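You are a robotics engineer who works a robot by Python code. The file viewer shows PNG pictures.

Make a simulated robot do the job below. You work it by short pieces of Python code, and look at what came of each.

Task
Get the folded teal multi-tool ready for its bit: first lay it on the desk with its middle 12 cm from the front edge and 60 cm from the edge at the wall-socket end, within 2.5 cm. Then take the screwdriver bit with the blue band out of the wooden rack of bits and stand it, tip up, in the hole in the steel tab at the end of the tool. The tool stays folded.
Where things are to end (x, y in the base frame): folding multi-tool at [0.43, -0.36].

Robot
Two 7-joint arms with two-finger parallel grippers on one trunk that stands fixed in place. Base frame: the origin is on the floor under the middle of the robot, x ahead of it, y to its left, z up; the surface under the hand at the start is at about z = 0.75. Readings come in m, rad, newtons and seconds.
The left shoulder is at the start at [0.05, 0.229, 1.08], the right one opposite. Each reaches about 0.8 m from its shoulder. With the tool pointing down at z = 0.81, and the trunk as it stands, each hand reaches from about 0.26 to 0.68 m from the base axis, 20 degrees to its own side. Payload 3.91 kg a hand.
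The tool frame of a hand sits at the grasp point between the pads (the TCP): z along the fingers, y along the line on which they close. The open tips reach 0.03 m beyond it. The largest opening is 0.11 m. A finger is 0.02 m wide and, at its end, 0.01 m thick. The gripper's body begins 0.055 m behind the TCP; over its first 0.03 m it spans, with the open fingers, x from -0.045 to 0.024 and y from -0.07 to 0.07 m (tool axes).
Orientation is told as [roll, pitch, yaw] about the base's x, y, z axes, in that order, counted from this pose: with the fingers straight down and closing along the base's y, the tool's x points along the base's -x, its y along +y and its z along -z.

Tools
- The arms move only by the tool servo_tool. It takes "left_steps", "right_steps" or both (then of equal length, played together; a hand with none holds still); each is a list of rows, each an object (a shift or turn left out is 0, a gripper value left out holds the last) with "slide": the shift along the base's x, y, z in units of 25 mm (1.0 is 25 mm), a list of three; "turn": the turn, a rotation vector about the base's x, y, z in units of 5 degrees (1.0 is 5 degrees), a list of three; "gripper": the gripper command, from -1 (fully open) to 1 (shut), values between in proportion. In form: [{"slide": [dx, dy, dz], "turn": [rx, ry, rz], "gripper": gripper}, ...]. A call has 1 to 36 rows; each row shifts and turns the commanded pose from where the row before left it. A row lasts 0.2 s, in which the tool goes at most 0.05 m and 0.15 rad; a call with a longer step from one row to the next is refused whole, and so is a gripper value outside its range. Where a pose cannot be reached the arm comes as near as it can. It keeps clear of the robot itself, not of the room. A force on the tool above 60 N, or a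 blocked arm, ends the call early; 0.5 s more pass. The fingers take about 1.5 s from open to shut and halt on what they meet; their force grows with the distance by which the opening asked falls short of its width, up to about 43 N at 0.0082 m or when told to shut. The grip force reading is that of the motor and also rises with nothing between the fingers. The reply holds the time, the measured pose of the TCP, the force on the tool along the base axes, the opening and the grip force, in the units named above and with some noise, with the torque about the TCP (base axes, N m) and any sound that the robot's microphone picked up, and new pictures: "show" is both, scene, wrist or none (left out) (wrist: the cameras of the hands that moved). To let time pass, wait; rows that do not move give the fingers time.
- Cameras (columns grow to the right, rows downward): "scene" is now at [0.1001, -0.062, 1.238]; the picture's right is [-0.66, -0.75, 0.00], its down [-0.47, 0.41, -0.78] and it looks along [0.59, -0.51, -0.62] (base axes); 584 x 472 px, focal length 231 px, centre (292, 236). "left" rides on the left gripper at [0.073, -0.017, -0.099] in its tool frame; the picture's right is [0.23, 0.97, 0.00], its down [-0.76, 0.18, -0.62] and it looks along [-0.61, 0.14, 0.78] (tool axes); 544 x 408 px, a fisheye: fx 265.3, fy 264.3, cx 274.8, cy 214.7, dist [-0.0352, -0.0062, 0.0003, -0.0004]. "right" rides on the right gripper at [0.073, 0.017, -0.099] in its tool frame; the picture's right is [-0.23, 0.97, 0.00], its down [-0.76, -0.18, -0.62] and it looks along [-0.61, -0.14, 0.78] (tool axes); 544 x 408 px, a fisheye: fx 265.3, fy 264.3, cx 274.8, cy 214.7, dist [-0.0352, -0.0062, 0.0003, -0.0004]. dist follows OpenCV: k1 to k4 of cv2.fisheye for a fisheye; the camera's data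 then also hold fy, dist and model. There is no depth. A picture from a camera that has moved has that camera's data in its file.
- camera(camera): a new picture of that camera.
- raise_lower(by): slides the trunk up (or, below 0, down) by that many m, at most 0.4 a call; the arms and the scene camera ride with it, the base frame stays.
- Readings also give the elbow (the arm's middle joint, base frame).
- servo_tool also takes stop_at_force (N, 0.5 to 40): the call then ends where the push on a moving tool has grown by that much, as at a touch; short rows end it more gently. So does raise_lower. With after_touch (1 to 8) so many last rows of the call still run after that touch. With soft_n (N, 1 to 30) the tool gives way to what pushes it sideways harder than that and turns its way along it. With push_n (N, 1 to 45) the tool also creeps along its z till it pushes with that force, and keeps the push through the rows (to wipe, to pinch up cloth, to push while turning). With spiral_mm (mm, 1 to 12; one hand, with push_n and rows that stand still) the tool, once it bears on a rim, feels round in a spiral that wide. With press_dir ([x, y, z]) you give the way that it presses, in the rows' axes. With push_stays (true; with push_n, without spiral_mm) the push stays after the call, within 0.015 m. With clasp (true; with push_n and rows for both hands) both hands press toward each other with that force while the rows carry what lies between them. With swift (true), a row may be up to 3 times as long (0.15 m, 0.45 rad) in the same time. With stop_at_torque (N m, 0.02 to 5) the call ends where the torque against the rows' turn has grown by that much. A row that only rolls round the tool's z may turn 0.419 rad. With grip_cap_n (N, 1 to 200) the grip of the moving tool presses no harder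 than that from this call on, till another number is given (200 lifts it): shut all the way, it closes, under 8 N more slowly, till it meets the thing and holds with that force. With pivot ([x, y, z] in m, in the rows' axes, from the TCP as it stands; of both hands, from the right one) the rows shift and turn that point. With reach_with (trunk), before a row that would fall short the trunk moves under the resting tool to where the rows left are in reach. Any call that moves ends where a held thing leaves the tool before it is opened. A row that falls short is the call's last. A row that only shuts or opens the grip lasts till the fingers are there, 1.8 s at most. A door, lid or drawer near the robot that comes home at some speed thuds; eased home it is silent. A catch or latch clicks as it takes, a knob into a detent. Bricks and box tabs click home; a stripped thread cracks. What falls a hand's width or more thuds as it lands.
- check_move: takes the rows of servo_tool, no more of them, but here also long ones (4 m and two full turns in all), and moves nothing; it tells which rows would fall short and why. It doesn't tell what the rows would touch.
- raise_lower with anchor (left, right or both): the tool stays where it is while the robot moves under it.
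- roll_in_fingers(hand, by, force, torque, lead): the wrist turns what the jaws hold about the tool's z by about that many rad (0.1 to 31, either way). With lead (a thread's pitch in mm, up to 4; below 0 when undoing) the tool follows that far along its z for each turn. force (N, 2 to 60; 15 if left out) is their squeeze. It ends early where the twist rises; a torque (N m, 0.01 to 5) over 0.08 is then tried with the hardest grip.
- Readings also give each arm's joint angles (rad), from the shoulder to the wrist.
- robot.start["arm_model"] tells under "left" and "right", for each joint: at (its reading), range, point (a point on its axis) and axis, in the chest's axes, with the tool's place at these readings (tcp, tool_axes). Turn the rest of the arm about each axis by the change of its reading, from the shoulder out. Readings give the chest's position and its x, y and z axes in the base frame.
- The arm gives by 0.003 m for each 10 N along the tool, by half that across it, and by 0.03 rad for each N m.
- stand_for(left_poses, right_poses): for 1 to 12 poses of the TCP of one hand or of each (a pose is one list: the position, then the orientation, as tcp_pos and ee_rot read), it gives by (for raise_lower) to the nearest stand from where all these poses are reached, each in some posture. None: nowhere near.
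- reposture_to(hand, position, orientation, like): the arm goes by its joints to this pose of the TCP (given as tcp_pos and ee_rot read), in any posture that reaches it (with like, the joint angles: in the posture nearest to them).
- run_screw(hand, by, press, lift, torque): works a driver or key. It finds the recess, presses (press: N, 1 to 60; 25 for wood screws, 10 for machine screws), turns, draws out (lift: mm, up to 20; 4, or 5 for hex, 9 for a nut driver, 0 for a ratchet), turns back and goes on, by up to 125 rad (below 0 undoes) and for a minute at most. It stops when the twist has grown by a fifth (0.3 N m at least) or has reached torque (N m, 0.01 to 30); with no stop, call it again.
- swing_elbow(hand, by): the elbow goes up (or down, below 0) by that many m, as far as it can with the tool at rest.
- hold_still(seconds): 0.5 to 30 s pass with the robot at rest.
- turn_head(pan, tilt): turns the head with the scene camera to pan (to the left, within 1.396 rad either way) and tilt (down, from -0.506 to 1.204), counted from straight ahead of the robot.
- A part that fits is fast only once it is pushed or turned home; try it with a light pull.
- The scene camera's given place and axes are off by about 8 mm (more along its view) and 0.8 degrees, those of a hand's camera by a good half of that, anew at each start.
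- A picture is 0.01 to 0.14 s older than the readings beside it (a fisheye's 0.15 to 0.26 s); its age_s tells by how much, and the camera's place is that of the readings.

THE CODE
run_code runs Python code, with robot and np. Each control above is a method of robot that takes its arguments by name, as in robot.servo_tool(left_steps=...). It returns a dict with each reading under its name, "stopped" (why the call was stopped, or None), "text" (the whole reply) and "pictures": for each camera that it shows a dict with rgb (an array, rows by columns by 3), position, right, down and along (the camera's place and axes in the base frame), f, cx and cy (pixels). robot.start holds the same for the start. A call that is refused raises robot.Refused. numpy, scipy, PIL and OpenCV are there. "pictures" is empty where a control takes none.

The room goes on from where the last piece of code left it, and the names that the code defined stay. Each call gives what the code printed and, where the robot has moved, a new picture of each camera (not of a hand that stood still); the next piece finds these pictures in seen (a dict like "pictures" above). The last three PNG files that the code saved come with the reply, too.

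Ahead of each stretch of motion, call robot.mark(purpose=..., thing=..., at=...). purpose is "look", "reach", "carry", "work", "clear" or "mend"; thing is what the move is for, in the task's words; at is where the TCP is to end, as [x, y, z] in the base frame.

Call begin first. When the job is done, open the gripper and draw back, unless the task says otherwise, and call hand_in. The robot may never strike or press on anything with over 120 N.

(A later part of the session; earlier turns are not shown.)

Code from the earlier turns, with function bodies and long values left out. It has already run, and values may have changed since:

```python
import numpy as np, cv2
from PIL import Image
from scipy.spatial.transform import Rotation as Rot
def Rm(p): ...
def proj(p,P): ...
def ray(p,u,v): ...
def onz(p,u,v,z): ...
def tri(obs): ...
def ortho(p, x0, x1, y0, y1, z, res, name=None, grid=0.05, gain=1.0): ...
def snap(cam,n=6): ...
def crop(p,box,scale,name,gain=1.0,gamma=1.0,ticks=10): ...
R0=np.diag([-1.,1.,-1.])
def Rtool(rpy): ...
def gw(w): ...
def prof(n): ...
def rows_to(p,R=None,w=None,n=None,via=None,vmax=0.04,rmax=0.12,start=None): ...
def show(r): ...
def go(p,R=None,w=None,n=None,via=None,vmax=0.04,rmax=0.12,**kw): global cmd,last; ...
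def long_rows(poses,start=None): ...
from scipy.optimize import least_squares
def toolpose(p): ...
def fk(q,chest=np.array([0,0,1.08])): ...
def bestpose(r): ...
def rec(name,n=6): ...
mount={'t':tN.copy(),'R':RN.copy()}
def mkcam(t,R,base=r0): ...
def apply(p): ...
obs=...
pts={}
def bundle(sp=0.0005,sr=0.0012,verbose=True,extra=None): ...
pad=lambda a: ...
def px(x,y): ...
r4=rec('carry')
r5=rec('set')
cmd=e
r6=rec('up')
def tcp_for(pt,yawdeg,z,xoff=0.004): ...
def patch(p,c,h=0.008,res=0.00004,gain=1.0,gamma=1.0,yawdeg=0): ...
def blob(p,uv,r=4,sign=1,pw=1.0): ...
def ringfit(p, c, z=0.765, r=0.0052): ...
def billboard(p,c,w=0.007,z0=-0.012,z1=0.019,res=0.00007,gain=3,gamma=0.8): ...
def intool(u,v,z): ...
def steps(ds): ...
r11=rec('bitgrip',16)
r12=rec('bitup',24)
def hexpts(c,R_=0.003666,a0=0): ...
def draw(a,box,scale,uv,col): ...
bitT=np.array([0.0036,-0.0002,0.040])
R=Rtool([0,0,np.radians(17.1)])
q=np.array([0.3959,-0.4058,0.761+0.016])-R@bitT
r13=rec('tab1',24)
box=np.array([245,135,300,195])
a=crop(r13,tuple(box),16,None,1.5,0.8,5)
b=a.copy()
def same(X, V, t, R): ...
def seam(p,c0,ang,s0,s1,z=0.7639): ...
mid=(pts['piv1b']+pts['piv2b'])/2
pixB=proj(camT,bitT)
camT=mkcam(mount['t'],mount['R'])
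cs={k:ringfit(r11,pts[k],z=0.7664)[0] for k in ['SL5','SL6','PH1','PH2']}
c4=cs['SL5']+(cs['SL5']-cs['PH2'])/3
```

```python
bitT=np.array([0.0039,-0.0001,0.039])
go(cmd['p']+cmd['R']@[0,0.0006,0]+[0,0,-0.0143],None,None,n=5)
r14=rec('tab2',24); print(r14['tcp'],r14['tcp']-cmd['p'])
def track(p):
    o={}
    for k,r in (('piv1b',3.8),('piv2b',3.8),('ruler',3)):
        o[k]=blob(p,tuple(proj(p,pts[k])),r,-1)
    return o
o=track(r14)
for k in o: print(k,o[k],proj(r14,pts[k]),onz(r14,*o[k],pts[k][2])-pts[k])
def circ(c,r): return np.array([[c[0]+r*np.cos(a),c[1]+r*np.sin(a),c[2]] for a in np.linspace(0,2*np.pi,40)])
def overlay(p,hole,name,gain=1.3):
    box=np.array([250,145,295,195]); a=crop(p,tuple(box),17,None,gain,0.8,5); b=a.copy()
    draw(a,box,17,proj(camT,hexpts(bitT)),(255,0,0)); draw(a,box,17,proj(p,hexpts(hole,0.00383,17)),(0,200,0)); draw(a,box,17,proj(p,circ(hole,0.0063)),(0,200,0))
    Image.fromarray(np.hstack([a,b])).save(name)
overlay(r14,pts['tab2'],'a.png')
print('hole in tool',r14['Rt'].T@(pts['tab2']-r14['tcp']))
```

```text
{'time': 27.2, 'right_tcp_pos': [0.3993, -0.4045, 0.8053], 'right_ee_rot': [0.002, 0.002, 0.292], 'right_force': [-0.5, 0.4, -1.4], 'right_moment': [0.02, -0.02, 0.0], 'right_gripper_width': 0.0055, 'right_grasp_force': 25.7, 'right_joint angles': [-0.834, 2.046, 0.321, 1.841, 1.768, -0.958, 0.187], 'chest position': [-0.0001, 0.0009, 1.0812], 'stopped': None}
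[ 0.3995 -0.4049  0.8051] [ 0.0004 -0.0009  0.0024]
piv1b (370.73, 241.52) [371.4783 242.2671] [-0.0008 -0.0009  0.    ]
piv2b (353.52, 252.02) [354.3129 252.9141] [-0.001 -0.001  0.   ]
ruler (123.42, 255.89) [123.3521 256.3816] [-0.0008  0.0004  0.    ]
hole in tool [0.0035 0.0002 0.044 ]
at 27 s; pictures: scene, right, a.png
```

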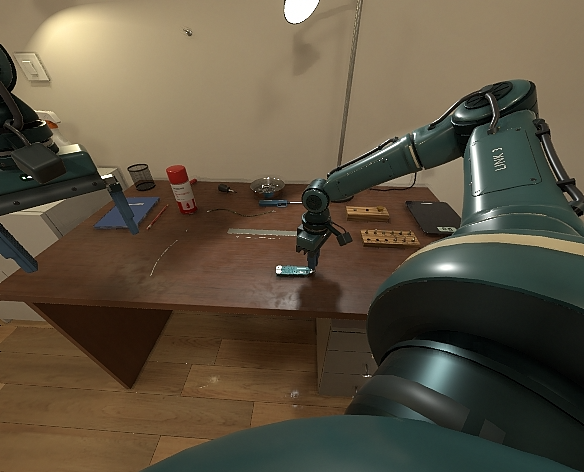

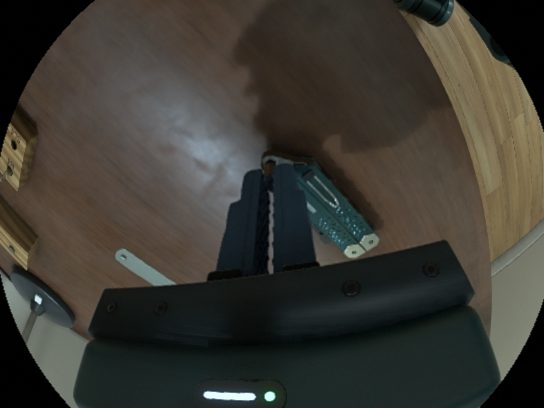

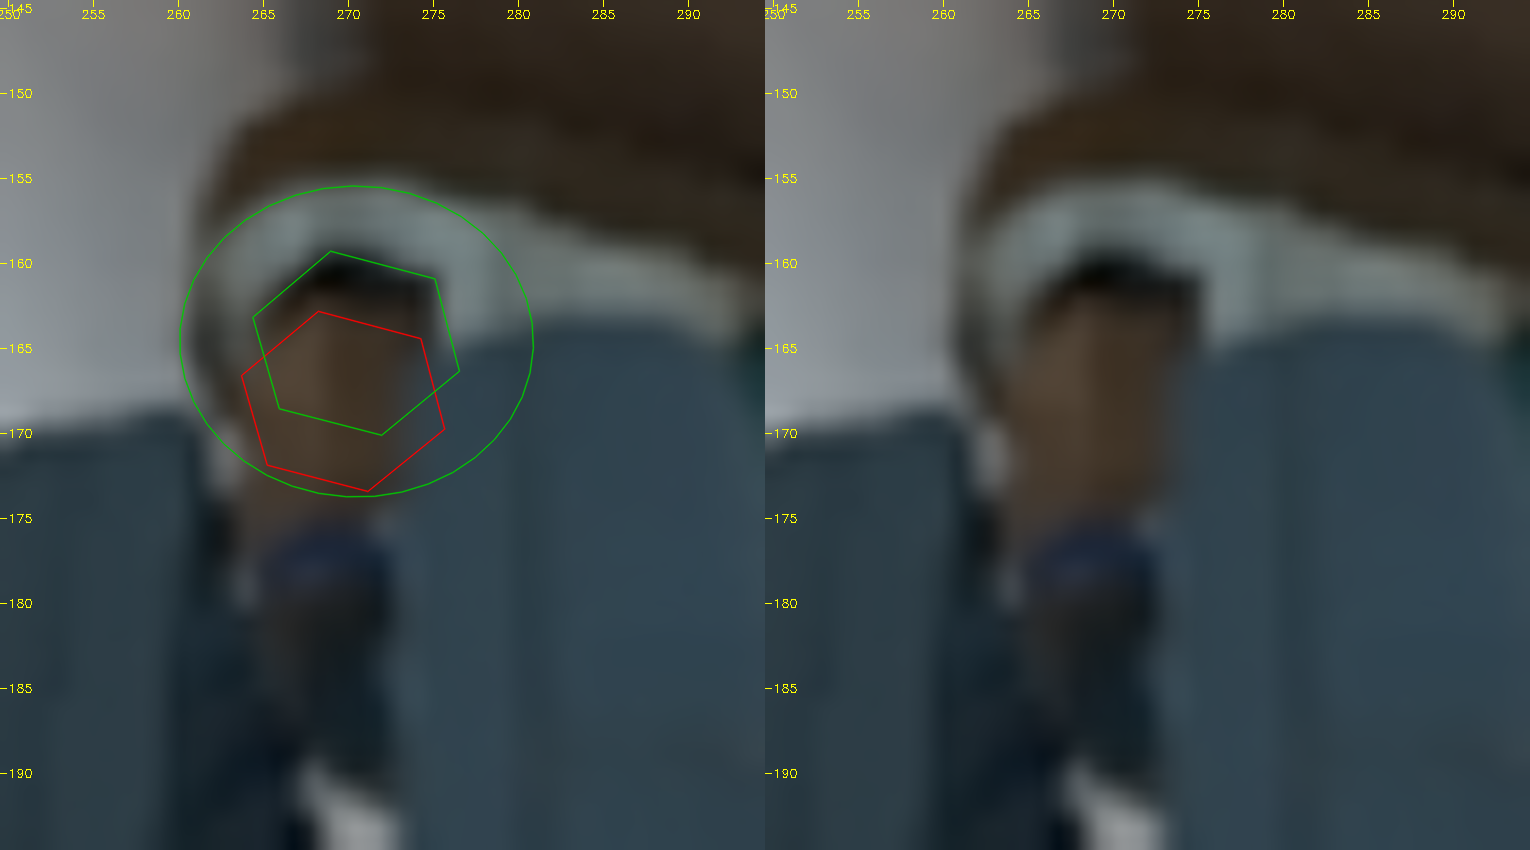

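```python
last=robot.hold_still(seconds=0.5); show(last)
r15=rec('tab3',24); print(r15['tcp'],r15['tcp']-cmd['p'])
o=track(r15)
for k in o: print(k,o[k],proj(r15,pts[k]),onz(r15,*o[k],pts[k][2])-pts[k])
overlay(r15,pts['tab2'],'a.png',2.0)
print('hole in tool',r15['Rt'].T@(pts['tab2']-r15['tcp']))
```

```text
{'time': 27.7, 'right_tcp_pos': [0.3993, -0.4044, 0.8055], 'right_ee_rot': [0.002, 0.002, 0.292], 'right_force': [0.7, 0.9, 0.0], 'right_moment': [0.0, -0.01, 0.02], 'right_gripper_width': 0.0055, 'right_grasp_force': 25.4, 'right_joint angles': [-0.834, 2.046, 0.321, 1.843, 1.768, -0.958, 0.187], 'chest position': [-0.0002, 0.0009, 1.0812], 'stopped': None}
[ 0.3993 -0.4045  0.8052] [ 0.0002 -0.0005  0.0025]
piv1b (371.18, 242.64) [370.8394 242.5036] [0.0001 0.0003 0.    ]
piv2b (354.08, 253.14) [353.6793 253.1361] [-0.      0.0003  0.    ]
ruler (123.13, 256.87) [122.9856 256.4725] [ 0.0006 -0.      0.    ]
hole in tool [ 0.0034 -0.0003  0.0441]
at 28 s; pictures: scene, a.png
```

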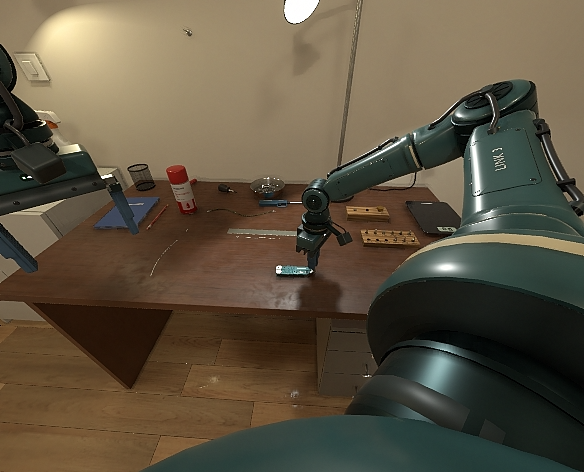

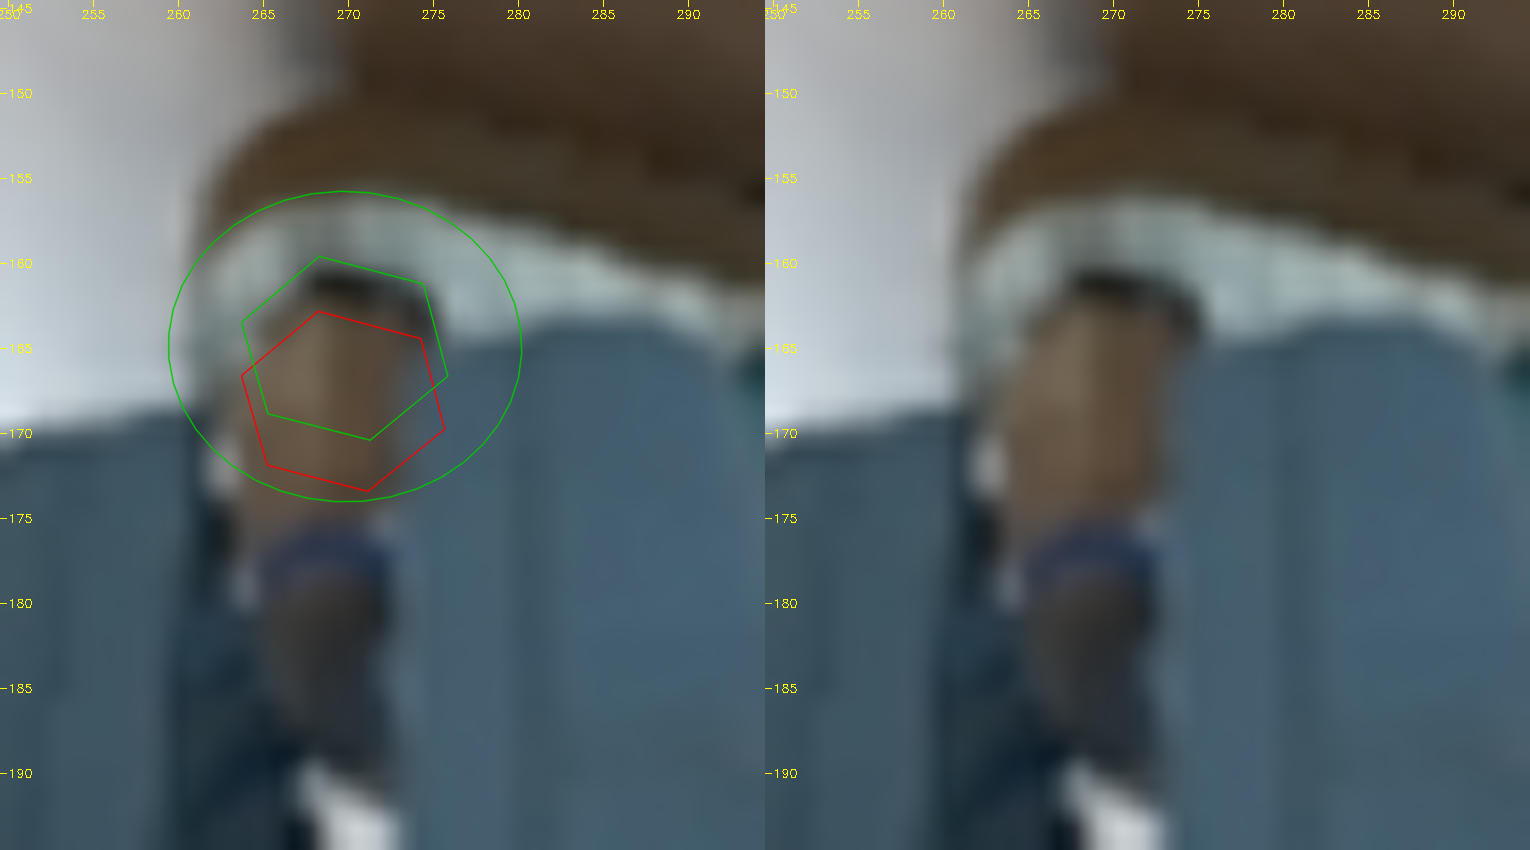

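```python
def pnp(p,o,sp=0.0006,sr=0.0012):
    def res(x):
        R=Rot.from_rotvec(x[3:]).as_matrix()@p['Rt']; t=p['tcp']+x[:3]; c=mkcam(t+R@mount['t'],R@mount['R'])
        return np.concatenate([x[:3]/sp,x[3:]/sr]+[(proj(c,pts[k])-uv)/0.25 for k,uv in o.items()])
    s=least_squares(res,np.zeros(6),x_scale=0.001); x=s.x
    return p['tcp']+x[:3],Rot.from_rotvec(x[3:]).as_matrix()@p['Rt'],s
o['tab2']=(270.6,165.55)
t,R,s=pnp(r15,o); print(s.x,s.fun[6:]*0.25)
h=R.T@(pts['tab2']-t); print('hole in tool',h,intool(270.6,165.55,h[2]),'bit',bitT)
```

```text
[-0.0002 -0.0005 -0.0001  0.0008  0.      0.0001] [ 0.0525  0.0599  0.0113  0.1841  0.175  -0.1012 -0.1635 -0.1564]
hole in tool [0.0031 0.0001 0.044 ] [0.0029 0.0002 0.044 ] bit [ 0.0039 -0.0001  0.039 ]
at 28 s; pictures: none, as the robot has not moved
```

```python
d=cmd['R']@[-0.0009,0.0003,0]
ds=[d/2+[0,0,-0.0008]]*2+[[0,0,-0.0006]]*16
last=robot.servo_tool(right_steps=steps(ds)+[{},{}],stop_at_force=2.5); show(last)
cmd['p']=cmd['p']+d
r16=rec('ins1',24); print(r16['tcp'])
o=track(r16)
t,R,s=pnp(r16,o); print(s.x,s.fun[6:]*0.25); print('hole in tool',R.T@(pts['tab2']-t))
overlay(r16,pts['tab2'],'a.png',2.0)
```

```text
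{'time': 30.1, 'right_tcp_pos': [0.4007, -0.4041, 0.8009], 'right_ee_rot': [0.002, 0.002, 0.292], 'right_force': [-0.3, -0.1, 1.4], 'right_moment': [-0.04, 0.02, -0.01], 'right_gripper_width': 0.0055, 'right_grasp_force': 26.3, 'right_joint angles': [-0.853, 2.053, 0.326, 1.836, 1.768, -0.944, 0.19], 'chest position': [-0.0002, 0.0009, 1.0812], 'stopped': "stopped in row 9 (right hand): the force on the tool changed by as much as was asked; the commanded pose now lies on the row's line, as far along as the tool got"}
[ 0.4005 -0.4041  0.8008]
[-0.0009 -0.0002 -0.0015 -0.0029  0.0003  0.0023] [ 0.4487  1.9282 -0.5059 -2.8511 -0.0662  0.8067]
hole in tool [ 0.0038 -0.0002  0.0382]
at 30 s; pictures: scene, right, a.png
```

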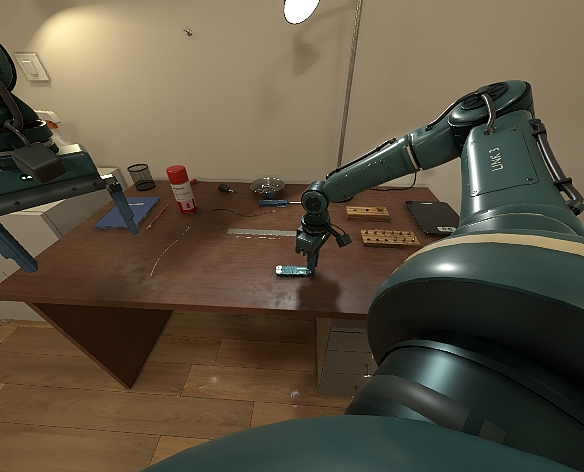

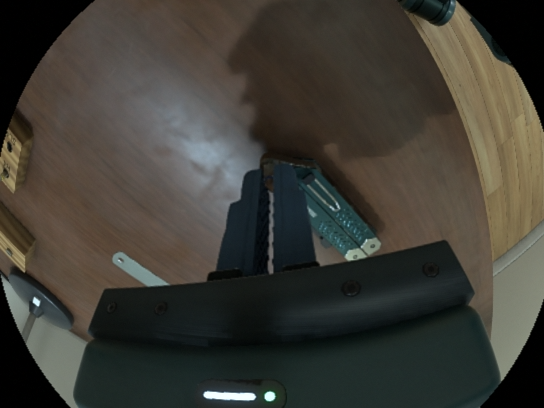

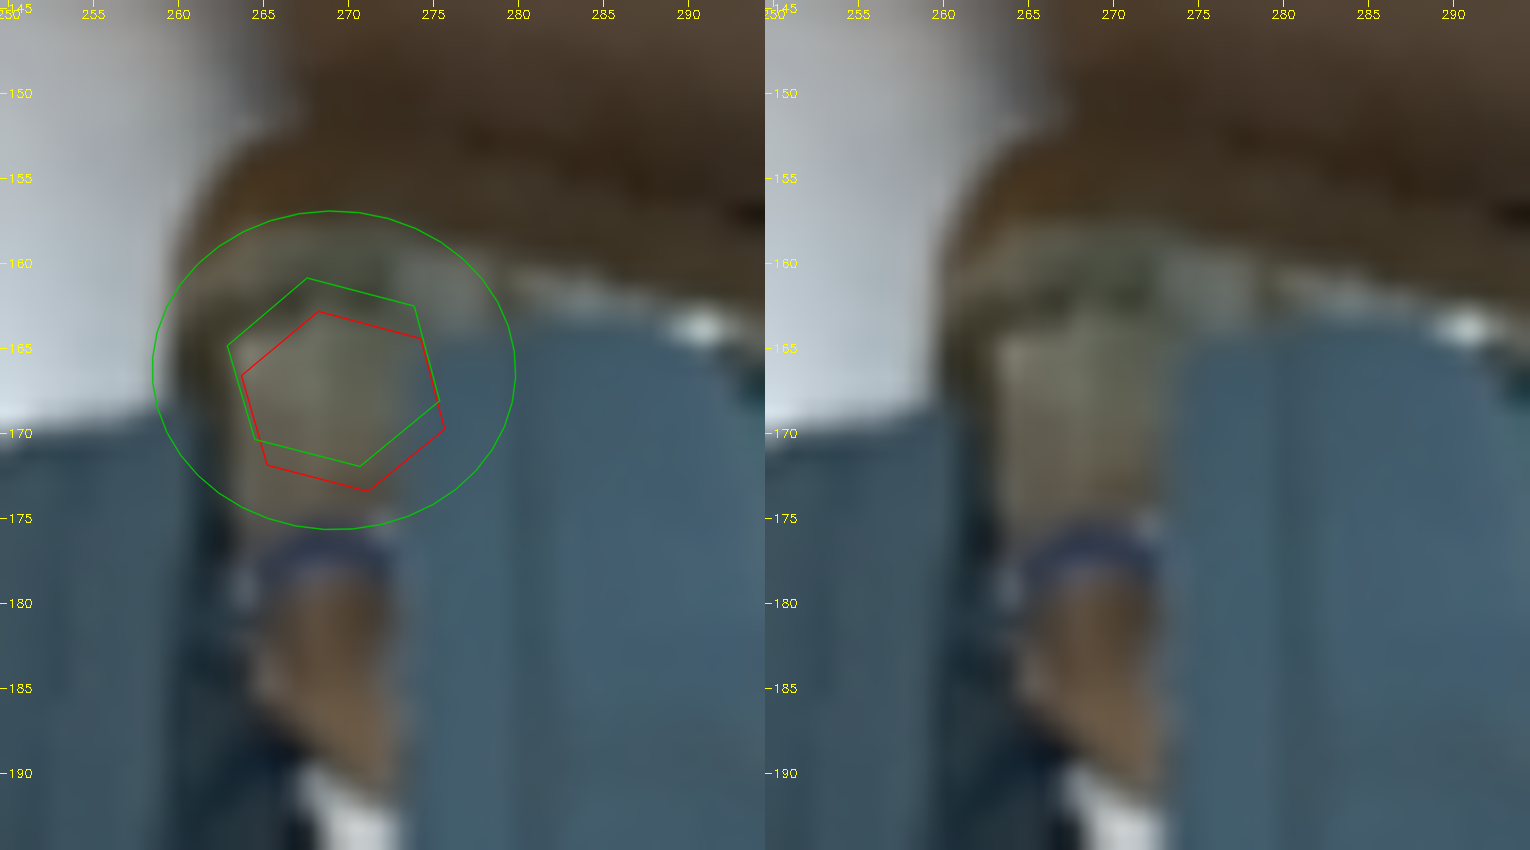

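```python
r16b=snap('right',48); r16['rgbf']=r16b['rgbf']
A=crop(r15,(285,150,390,265),7,None,1.6,0.8,10); B=crop(r16,(285,150,390,265),7,None,1.6,0.8,10)
Image.fromarray(np.hstack([A,B])).save('a.png')
def prof_v(p,u,v0,v1): return np.round(p['rgbf'][v0:v1,u].mean(1),0)
for nm,p in (('r13',r13),('r15',r15),('r16',r16)):
    print(nm)
    v0=143 if nm=='r13' else 152
    for u in (266,270,274,278,282): print(u,v0,prof_v(p,u,v0,v0+15))
    v=154 if nm=='r13' else 165
    print('row',np.round(p['rgbf'][v,256:268].mean(1)))
```

```text
r13
266 143 [ 54.  36.  24.  21.  27.  75. 150. 205. 226. 228. 204. 159. 136. 150.
 161.]
270 143 [ 24.  22.  22.  26.  56. 115. 128. 108.  68.  24.  12.  16.  19.  19.
  16.]
274 143 [20. 22. 22. 22. 34. 65. 74. 75. 63. 29. 16. 16. 17. 18. 14.]
278 143 [15. 19. 21. 20. 20. 33. 60. 75. 75. 73. 77. 80. 84. 88. 82.]
282 143 [14. 14. 16. 19. 18. 18. 29. 52. 72. 71. 77. 79. 80. 83. 80.]
row [ 85.  83.  81.  79.  75.  81. 157. 238. 242. 224. 159.  81.]
r15
266 152 [23. 18. 19. 19. 24. 41. 53. 59. 59. 57. 45. 34. 31. 36. 38.]
270 152 [17. 18. 18. 21. 31. 48. 50. 47. 37. 12. 13. 21. 26. 26. 26.]
274 152 [17. 18. 18. 19. 28. 53. 60. 61. 57. 44. 25. 17. 19. 25. 29.]
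278 152 [15. 18. 19. 19. 18. 27. 53. 69. 71. 70. 70. 68. 57. 36. 33.]
282 152 [14. 17. 19. 19. 18. 18. 29. 50. 72. 75. 73. 53. 33. 31. 33.]
row [88. 87. 85. 79. 68. 50. 47. 52. 54. 41. 36. 38.]
r16
266 152 [26. 19. 17. 17. 17. 19. 27. 32. 30. 27. 21. 23. 32. 42. 42.]
270 152 [15. 15. 16. 16. 17. 19. 25. 27. 27. 26. 23. 29. 35. 35. 35.]
274 152 [14. 15. 16. 17. 17. 18. 22. 29. 37. 38. 36. 33. 32. 33. 33.]
278 152 [13. 12. 15. 18. 18. 17. 17. 24. 32. 36. 35. 35. 34. 32. 33.]
282 152 [16. 14. 14. 16. 17. 17. 17. 17. 23. 37. 41. 36. 31. 31. 32.]
row [85. 84. 79. 60. 25. 16. 19. 29. 46. 44. 42. 42.]
at 30 s; pictures: a.png
```

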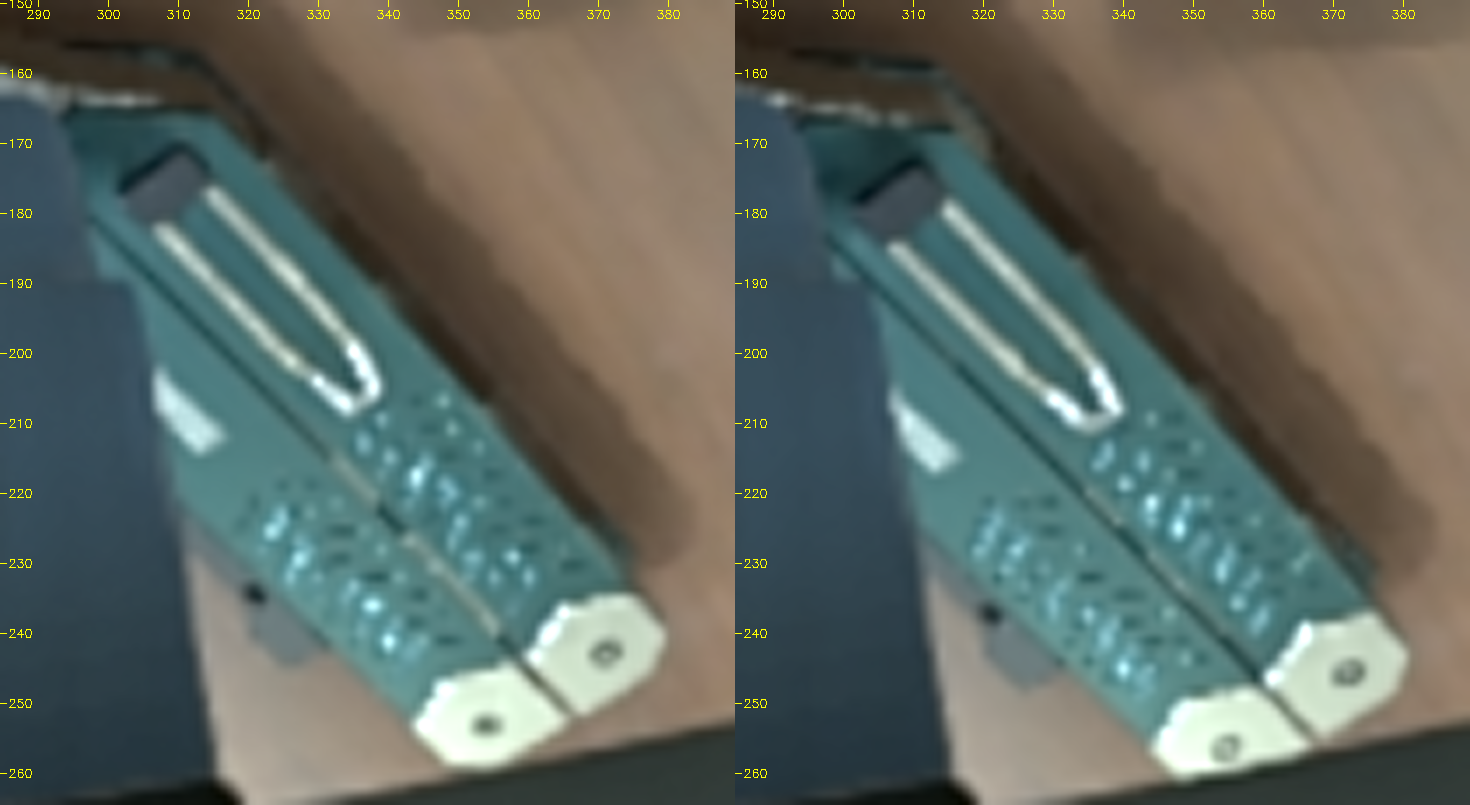

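```python
print(intool(269.3,166.9,0.039)-bitT)
robot.mark(purpose='work',thing='screwdriver bit with the blue band',at=[0.3998,-0.4043,0.7945])
d=cmd['R']@[0.00013,-0.00001,0]
last=robot.servo_tool(right_steps=steps([d]*6)+[{}]*3,push_n=3); show(last); print(last['text'][-400:])
r17=rec('ins2',32); print(r17['tcp'])
overlay(r17,pts['tab2'],'a.png',2.2)
```

```text
[ 0.0009 -0.      0.    ]
{'time': 32.0, 'right_tcp_pos': [0.4007, -0.4041, 0.8009], 'right_ee_rot': [0.002, 0.002, 0.292], 'right_force': [-1.0, 0.1, 2.6], 'right_moment': [-0.01, 0.05, -0.02], 'right_gripper_width': 0.0055, 'right_grasp_force': 25.6, 'right_joint angles': [-0.855, 2.054, 0.326, 1.834, 1.768, -0.944, 0.19], 'chest position': [-0.0004, 0.001, 1.0812], 'stopped': None}
 0.0055
right_grasp_force: 25.6
right_joint angles: [-0.855, 2.054, 0.326, 1.834, 1.768, -0.944, 0.19]
right_elbow: [0.1763, -0.5039, 1.162]
right joints allow a turn about the tool's z of: [3.142, -3.142]
trunk travel left (down, up): [-0.3, 0.203]
chest position: [-0.0004, 0.001, 1.0812]
chest axes: [[1.0, 0.0, 0.0002], [0.0, 1.0, -0.0002], [-0.0002, 0.0002, 1.0]]
head pan, tilt: [-0.719, 0.675]
[ 0.4006 -0.4044  0.8005]
at 32 s; pictures: scene, a.png
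```

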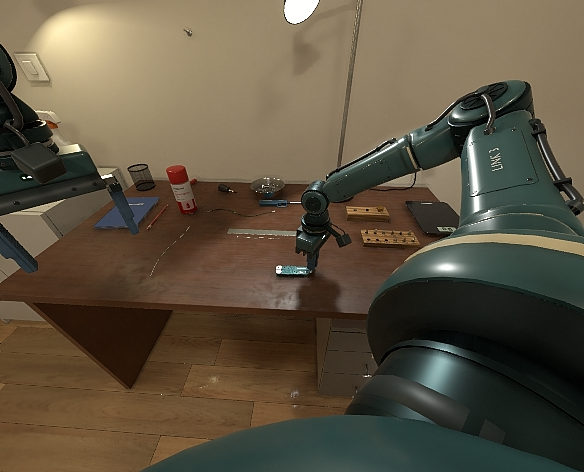

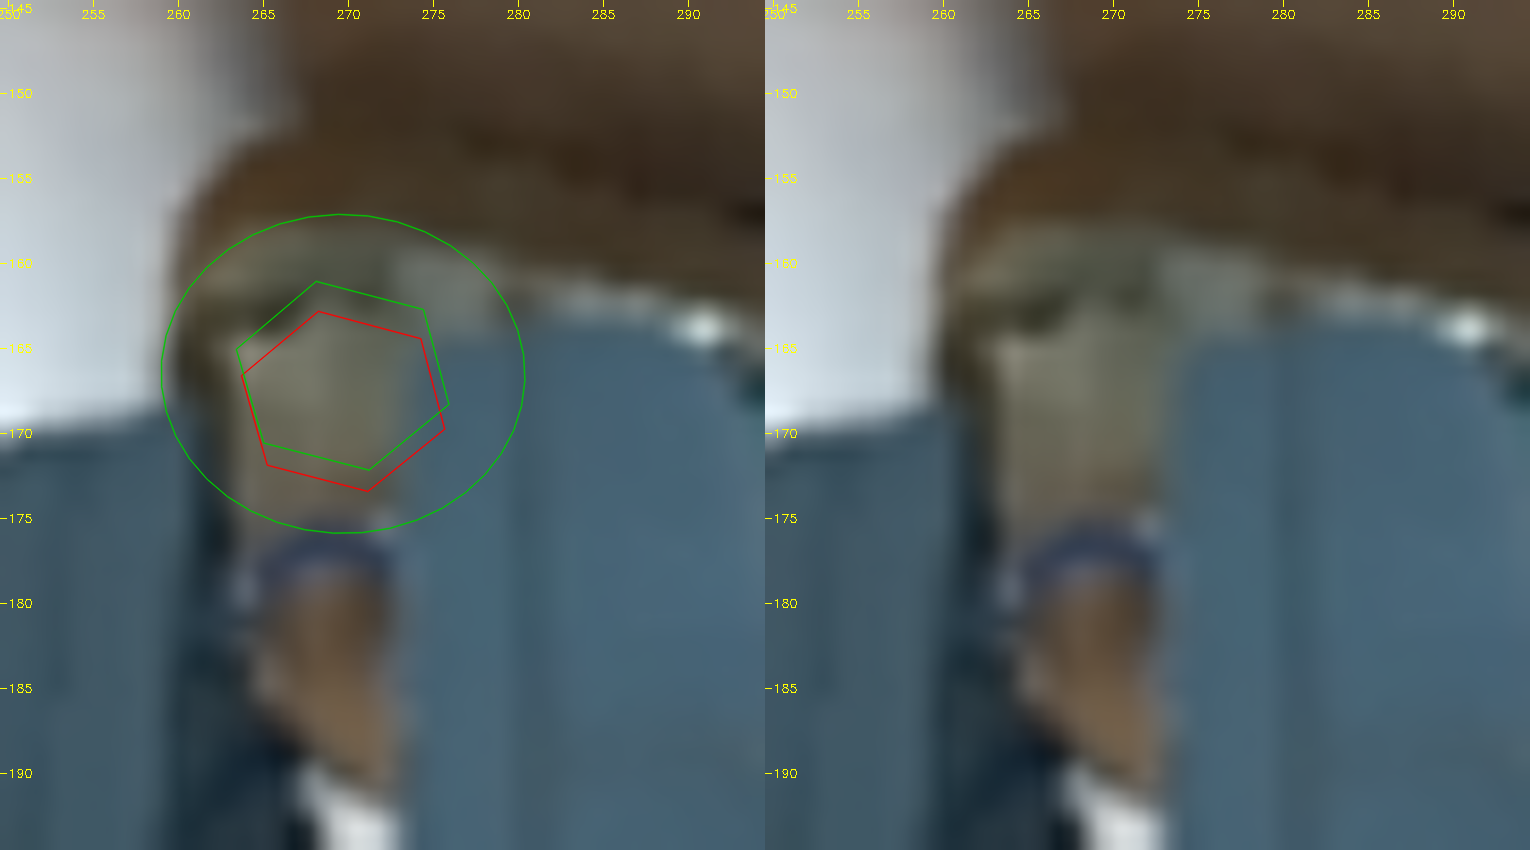

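```python
d=cmd['R']@[0.0002,-0.00002,0]
last=robot.servo_tool(right_steps=steps([d]*5)+[{}]*4,push_n=4); show(last); print(last['text'][-300:])
r18=rec('ins3',32); print(r18['tcp'])
overlay(r18,pts['tab2'],'a.png',2.2)
```

```text
{'time': 34.0, 'right_tcp_pos': [0.3993, -0.404, 0.8012], 'right_ee_rot': [0.002, 0.0, 0.292], 'right_force': [0.4, 0.5, 5.1], 'right_moment': [0.05, 0.02, -0.01], 'right_gripper_width': 0.0055, 'right_grasp_force': 25.5, 'right_joint angles': [-0.85, 2.049, 0.323, 1.84, 1.765, -0.942, 0.19], 'chest position': [-0.0004, 0.0012, 1.0812], 'stopped': None}
]
right_elbow: [0.1747, -0.502, 1.1662]
right joints allow a turn about the tool's z of: [3.142, -3.142]
trunk travel left (down, up): [-0.3, 0.203]
chest position: [-0.0004, 0.0012, 1.0812]
chest axes: [[1.0, 0.0, 0.0003], [0.0, 1.0, -0.0004], [-0.0003, 0.0004, 1.0]]
head pan, tilt: [-0.719, 0.675]
[ 0.3993 -0.404   0.8007]
at 34 s; pictures: scene, a.png
```

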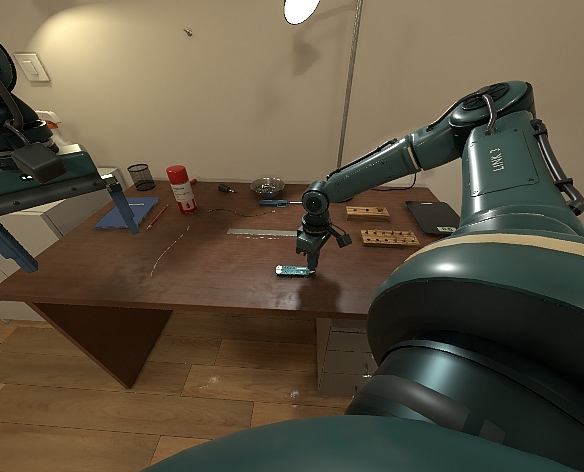

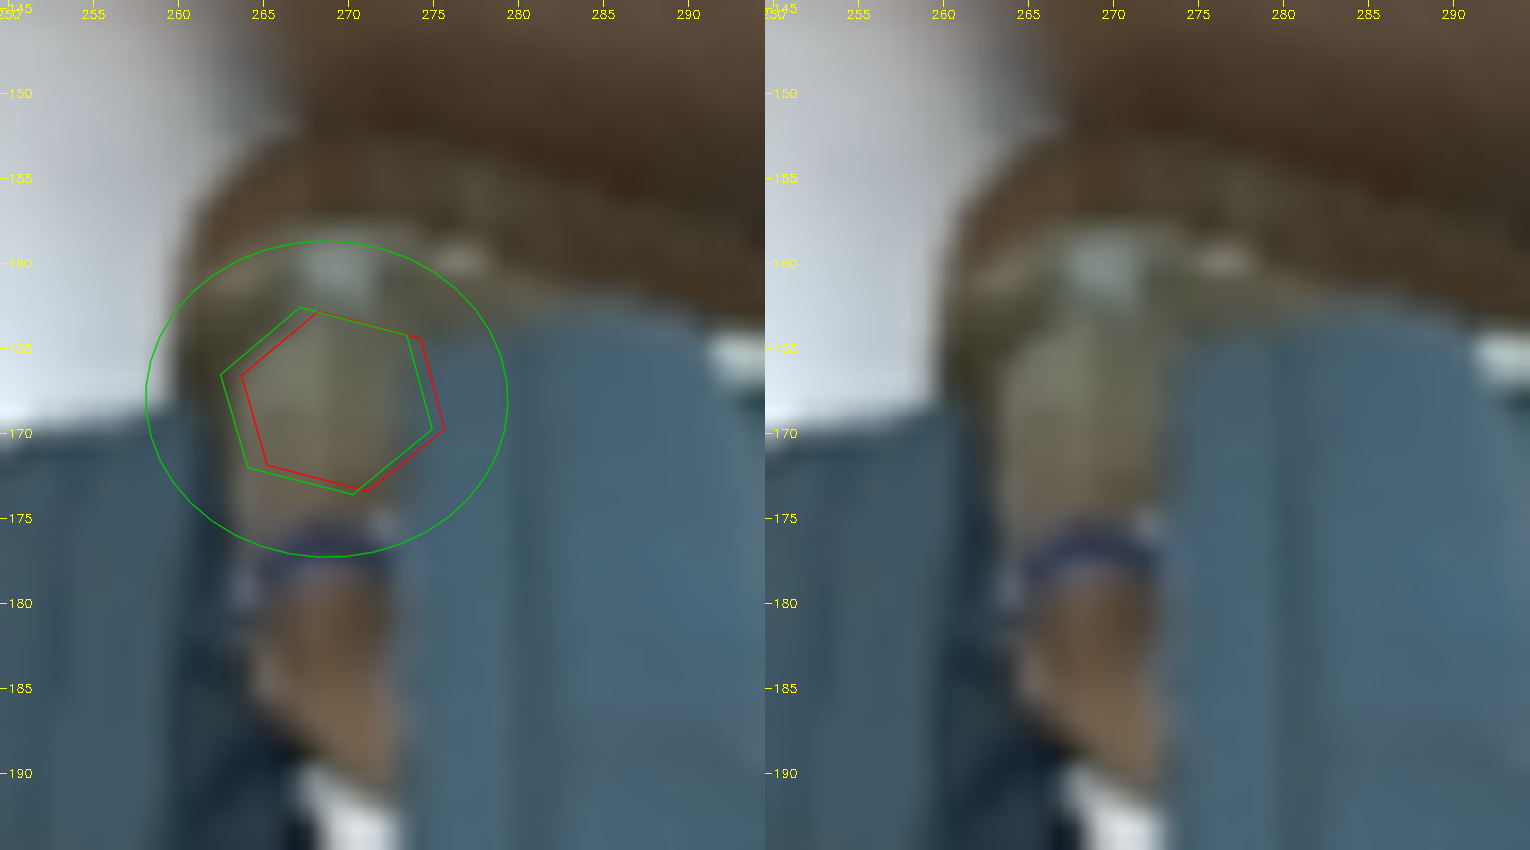

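```python
A=crop(r17,(250,140,400,275),5,None,1.6,0.8,10); B=crop(r18,(250,140,400,275),5,None,1.6,0.8,10)
Image.fromarray(np.hstack([A,B])).save('a.png')
s2=snap('scene',8)
crop(s2,(265,245,335,290),16,'b.png',1.5,0.8)
```

```text
at 34 s; pictures: a.png, b.png
```

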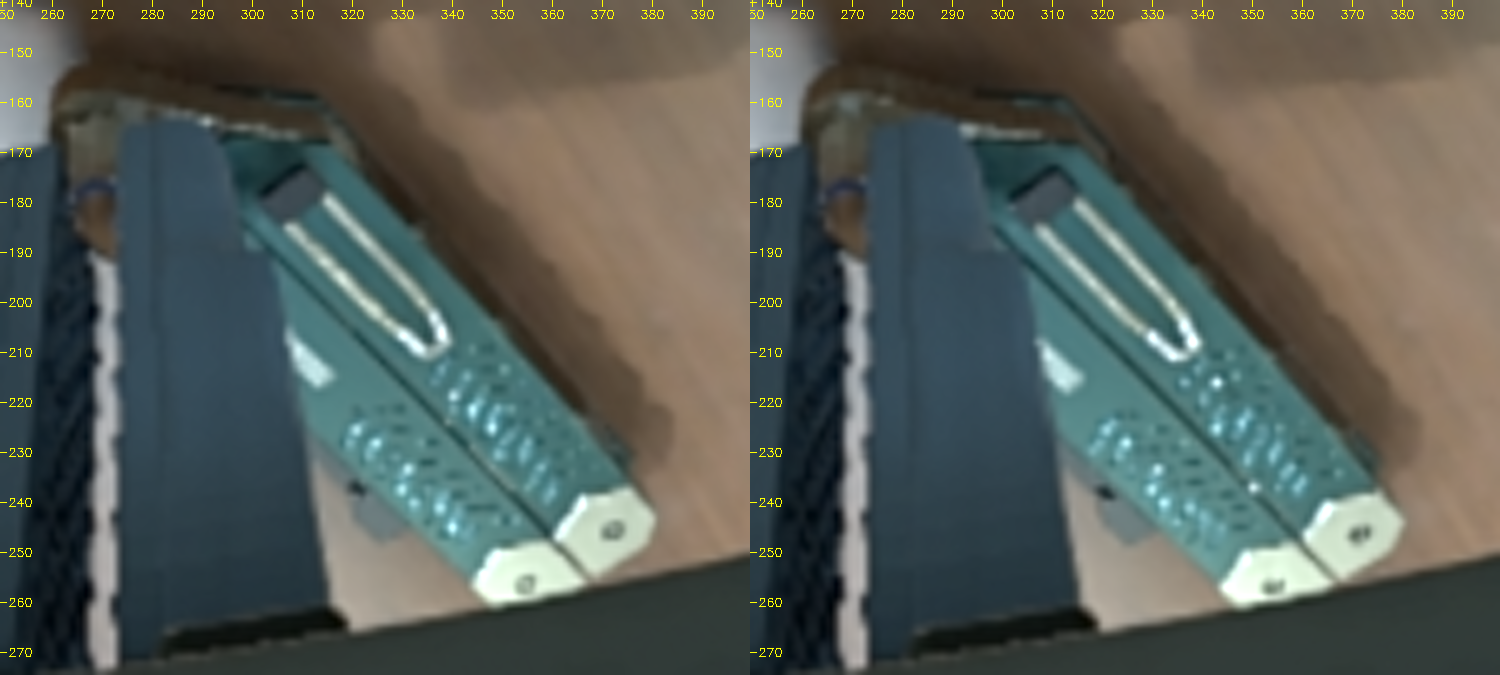

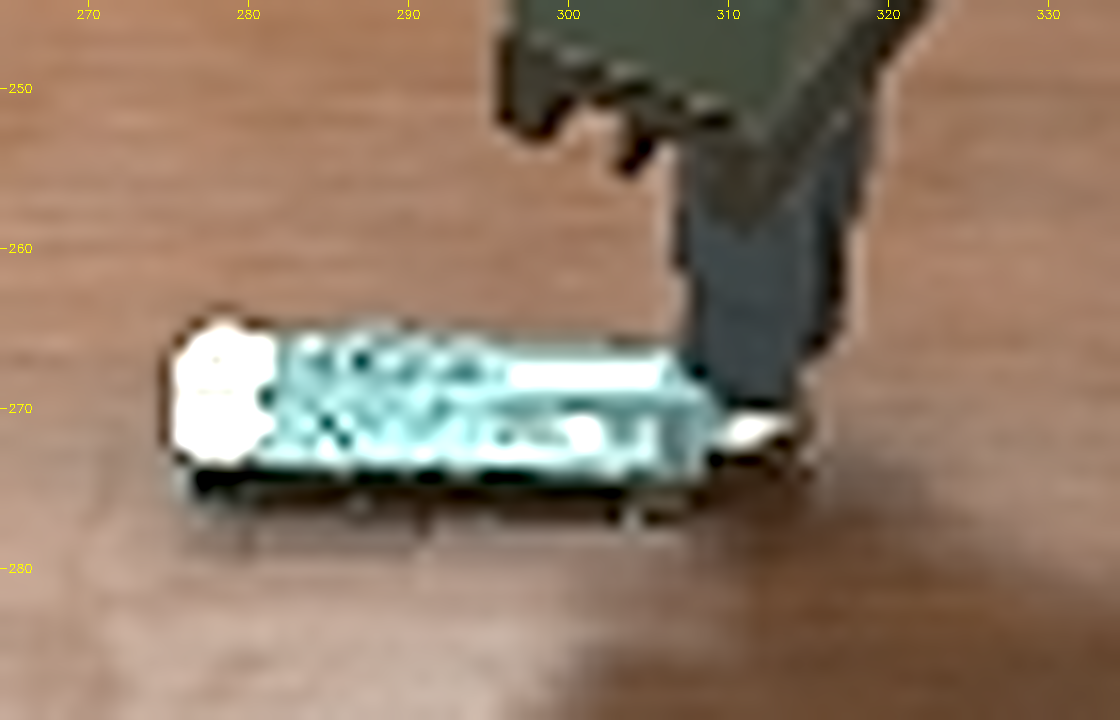

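```python
from scipy.ndimage import gaussian_filter
def hexfit(p,uv0,z,ang0=17,gam=1.0):
    c0=onz(p,*uv0,z); u0,v0=int(round(uv0[0])),int(round(uv0[1])); Rr=14; ss=4
    us=(np.arange((2*Rr+1)*ss)+0.5)/ss-0.5+u0-Rr; vs=(np.arange((2*Rr+1)*ss)+0.5)/ss-0.5+v0-Rr
    J=np.stack([(onz(p,uv0[0]+1,uv0[1],z)-onz(p,uv0[0]-1,uv0[1],z))[:2]/2,(onz(p,uv0[0],uv0[1]+1,z)-onz(p,uv0[0],uv0[1]-1,z))[:2]/2],1)*1000
    U,V=np.meshgrid(us-uv0[0],vs-uv0[1]); X=J[0,0]*U+J[0,1]*V; Y=J[1,0]*U+J[1,1]*V
    img=(p['rgbf'][v0-Rr:v0+Rr+1,u0-Rr:u0+Rr+1].mean(2)/255)**gam
    dn=lambda a:a.reshape(2*Rr+1,ss,2*Rr+1,ss).mean((1,3))
    m=dn(np.hypot(X,Y))<4.9
    def res(x):
        d=np.max([(X-x[0])*np.cos(a)+(Y-x[1])*np.sin(a) for a in np.radians(x[2]+30+60*np.arange(6))],0)-x[3]/2
        I=dn(gaussian_filter(np.clip(d/0.15+0.5,0,1),abs(x[4])*ss))
        return ((x[5]+(x[6]+x[7]*dn(X)+x[8]*dn(Y))*I)-img)[m]
    s=least_squares(res,[0,0,ang0,6.6,0.6,0.05,0.7,0,0]); x=s.x
    return dict(c=c0+[x[0]/1000,x[1]/1000,0],ang=round(x[2],2),AF=round(x[3],2),blur=round(x[4],2),rms=round(np.sqrt(np.mean(s.fun**2)),3))
for gam in (1.0,2.2):
    for nm,p,uv,z in (('carry',r4,(242.2,129),0.7611+r4['tcp'][2]-r5['tcp'][2]),('set',r5,(242.13,128.87),0.7611),('up',r6,(246.97,106.67),0.7611),('tab1',r13,(271.1,155.4),0.7611)):
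        f=hexfit(p,uv,z,gam=gam); print(gam,nm,f,proj(p,f['c']))
for nm,p in (('r12',r12),('r13',r13),('r15',r15),('r17',r17),('r18',r18)):
    print(nm,np.round(p['rgbf'][167:172,260:277].mean((0,2))))
for nm,p in (('r17',r17),('r18',r18)):
    for u in (264,266,268,270,272,274): print(nm,u,prof_v(p,u,155,168))
```

```text
1.0 carry {'c': array([ 0.3963, -0.4063,  0.7655]), 'ang': np.float64(18.33), 'AF': np.float64(6.56), 'blur': np.float64(0.65), 'rms': np.float64(0.033)} [242.0206 128.9456]
1.0 set {'c': array([ 0.396 , -0.4057,  0.7611]), 'ang': np.float64(18.27), 'AF': np.float64(6.46), 'blur': np.float64(0.71), 'rms': np.float64(0.029)} [242.0127 128.8883]
1.0 up {'c': array([ 0.3959, -0.4058,  0.7611]), 'ang': np.float64(15.63), 'AF': np.float64(6.46), 'blur': np.float64(0.74), 'rms': np.float64(0.03)} [246.8811 106.7028]
1.0 tab1 {'c': array([ 0.3959, -0.4054,  0.7611]), 'ang': np.float64(21.18), 'AF': np.float64(6.46), 'blur': np.float64(0.71), 'rms': np.float64(0.047)} [271.3963 155.5106]
2.2 carry {'c': array([ 0.3963, -0.4063,  0.7655]), 'ang': np.float64(18.71), 'AF': np.float64(6.89), 'blur': np.float64(0.57), 'rms': np.float64(0.027)} [241.9914 128.9108]
2.2 set {'c': array([ 0.396 , -0.4057,  0.7611]), 'ang': np.float64(18.84), 'AF': np.float64(6.86), 'blur': np.float64(0.56), 'rms': np.float64(0.027)} [241.9779 128.8915]
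2.2 up {'c': array([ 0.3959, -0.4058,  0.7611]), 'ang': np.float64(16.15), 'AF': np.float64(7.01), 'blur': np.float64(0.56), 'rms': np.float64(0.032)} [246.89   106.6877]
2.2 tab1 {'c': array([ 0.3959, -0.4054,  0.7611]), 'ang': np.float64(23.17), 'AF': np.float64(7.01), 'blur': np.float64(0.56), 'rms': np.float64(0.055)} [271.3784 155.5166]
r12 [ 65.  78. 104. 112.  80.  60.  55.  55.  52.  44.  40.  40.  40.  36.
  33.  32.  33.]
r13 [50. 56. 74. 79. 56. 41. 36. 36. 36. 31. 28. 28. 28. 31. 33. 34. 35.]
r15 [46. 32. 34. 39. 36. 34. 34. 35. 35. 30. 27. 26. 26. 29. 32. 33. 34.]
r17 [26. 19. 16. 22. 35. 36. 36. 37. 39. 37. 35. 35. 35. 34. 33. 32. 32.]
r18 [26. 19. 17. 23. 34. 37. 37. 38. 39. 35. 33. 33. 33. 30. 30. 31. 32.]
r17 264 [18. 18. 20. 27. 32. 33. 33. 25. 20. 29. 46. 46. 40.]
r17 266 [17. 17. 19. 28. 31. 29. 27. 19. 16. 24. 41. 41. 41.]
r17 268 [16. 16. 18. 25. 28. 26. 24. 26. 32. 39. 41. 41. 42.]
r17 270 [16. 17. 19. 24. 26. 26. 25. 24. 30. 35. 35. 35. 35.]
r17 272 [17. 18. 19. 24. 26. 25. 24. 24. 28. 32. 33. 34. 36.]
r17 274 [17. 17. 17. 20. 28. 36. 37. 35. 33. 33. 34. 33. 33.]
r18 264 [23. 21. 22. 23. 29. 35. 36. 28. 23. 21. 22. 30. 34.]
r18 266 [20. 21. 22. 28. 32. 34. 29. 27. 26. 29. 38. 41. 41.]
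r18 268 [19. 19. 20. 31. 42. 49. 44. 37. 36. 39. 41. 41. 41.]
r18 270 [18. 18. 19. 33. 45. 50. 49. 41. 35. 32. 33. 33. 34.]
r18 272 [21. 20. 21. 30. 36. 34. 30. 30. 31. 30. 31. 32. 33.]
r18 274 [20. 20. 19. 25. 30. 30. 27. 27. 26. 27. 30. 30. 30.]
at 34 s; pictures: none, as the robot has not moved
```

```python
ref=r13; refcam=mkcam(ref['tcp2']+ref['Rt2']@mount['t'],ref['Rt2']@mount['R'])
H0=onz(refcam,271.35,155.5,0.7611)
# sample points on the tool in the reference picture: handle tops, clip, and the tab's arm edge
def region(poly,z):
    m=np.zeros((408,544),np.uint8); cv2.fillPoly(m,[np.array(poly,np.int32)],1); vv,uu=np.nonzero(m)
    return np.array([onz(refcam,u,v,z) for u,v in zip(uu,vv)])
a=crop(r13,(255,140,385,255),9,None,1.5,0.8,10); Image.fromarray(a).save('a.png')
```

```text
at 34 s; pictures: a.png
```

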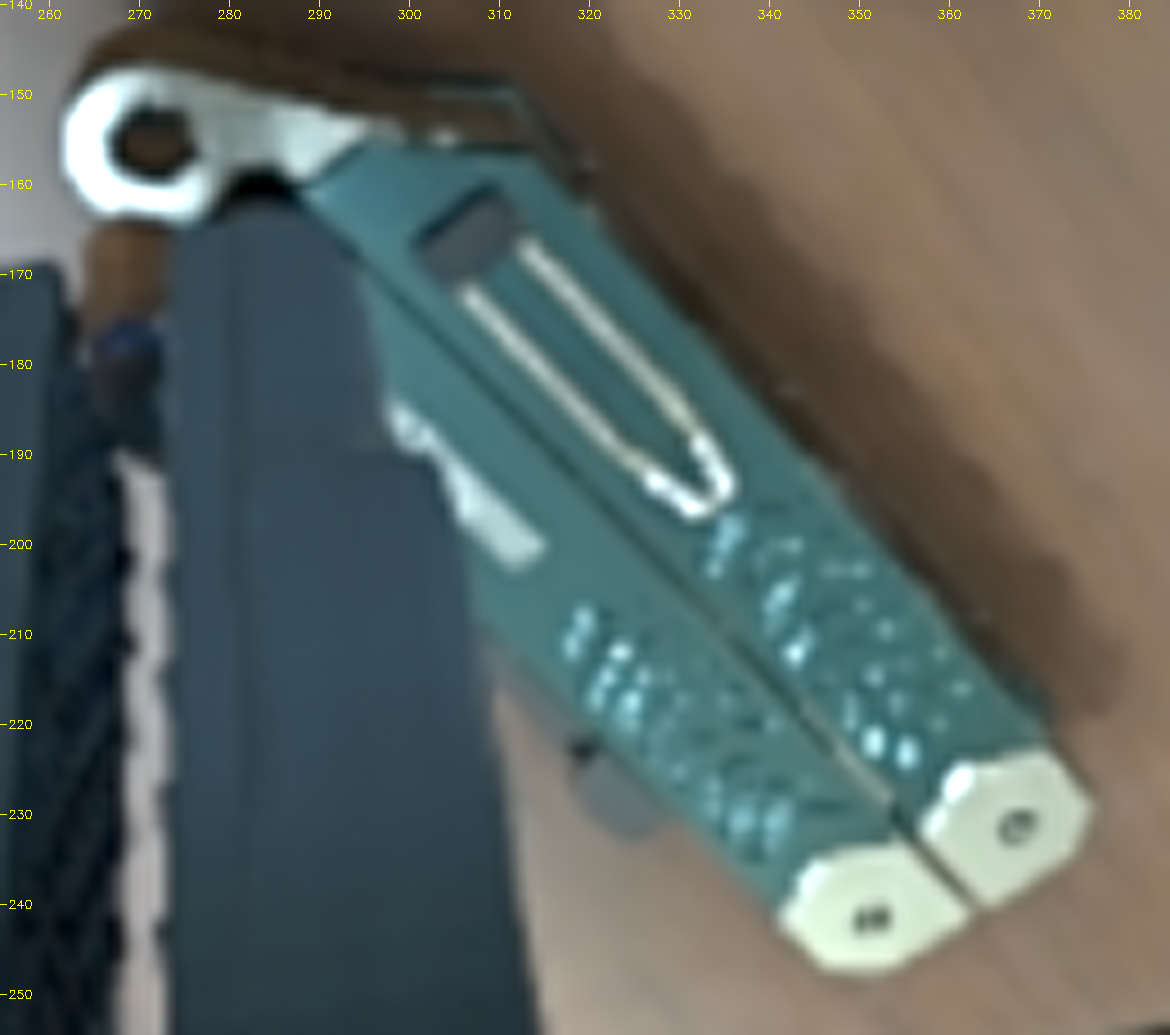

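```python
G=[region([(299,165),(309,158),(316,163),(337,192),(332,199),(302,174)],0.7652),
   region([(307,193),(317,198),(313,205),(308,202)],0.7639),
   region([(296,157),(313,158),(322,166),(345,192),(341,195),(314,163),(300,160)],0.7639),
   region([(300,171),(332,203),(329,206),(299,175)],0.7639),
   region([(357,228),(370,222),(377,229),(372,236),(364,240)],0.7639)]
def samp(p,uv): 
    g=cv2.GaussianBlur(p['rgbf'].astype(np.float32),(0,0),0.7); uv=uv.astype(np.float32)
    from scipy.ndimage import map_coordinates
    return np.stack([map_coordinates(g[...,c],[uv[:,1],uv[:,0]],order=3) for c in range(3)],1)
Iref=[samp(ref,proj(refcam,X)) for X in G]
from scipy.ndimage import map_coordinates,spline_filter
def register(p,sr=0.002,syaw=0.002,sz=0.0005,x0=None):
    g=cv2.GaussianBlur(p['rgbf'].astype(np.float32),(0,0),0.7); co=[spline_filter(g[...,c].astype(float)) for c in range(3)]
    def cam(x):
        R=p['Rt']; t=p['tcp']; c=mkcam(t+R@mount['t'],R@mount['R']); return c
    c=cam(0)
    def mv(x,X): return (X-H0)@Rot.from_rotvec(x[3:6]).as_matrix().T+H0+x[:3]
    def res(x):
        out=[[x[2]/sz,x[3]/sr,x[4]/sr,x[5]/syaw]]
        for X,I in zip(G,Iref):
            uv=proj(c,mv(x,X)); J=np.stack([map_coordinates(k,[uv[:,1],uv[:,0]],order=3,prefilter=False) for k in co],1)
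            a=np.polyfit(J.ravel(),I.ravel(),1); out.append(((a[0]*J+a[1])-I).ravel()/25)
        return np.concatenate(out)
    s=least_squares(res,np.zeros(6) if x0 is None else x0,x_scale=[3e-4]*3+[2e-3]*3,diff_step=None,loss='soft_l1')
    H=H0+s.x[:3]; return s.x,proj(c,H),p['Rt'].T@(H-p['tcp']),H
for nm,p in (('r14',r14),('r15',r15),('r16',r16),('r17',r17),('r18',r18)):
    x,uv,h,H=register(p,*( (0.02,0.02) if nm=='r18' else (0.002,0.002))); print(nm,x*1000,uv,h*1000)
print(proj(camT,bitT),bitT)
```

```text
r14 [-0.5011 -0.5281 -0.3171 -0.4124  0.5142  0.2164] [270.0295 163.7027] [ 4.0928  0.0828 44.3406]
r15 [-0.6528  0.0363  0.9022 -0.6086 -0.3427 -0.7772] [270.2733 164.7405] [ 3.9513  0.2172 43.1637]
r16 [-0.0936 -0.1439  0.6805 -0.0596 -0.927   0.3978] [269.273  166.7973] [ 4.832  -0.117  38.9954]
r17 [-0.0036 -0.4423  0.2682 -0.2851 -0.7743 -0.3766] [269.3048 166.7912] [ 4.7394 -0.1232 39.1769]
r18 [ -0.4301   0.3565   0.4126 -18.9915 -25.3967  -6.6485] [269.7402 167.832 ] [ 3.9851 -0.0421 39.2069]
[269.6729 168.138 ] [ 0.0039 -0.0001  0.039 ]
at 34 s; pictures: none, as the robot has not moved
```

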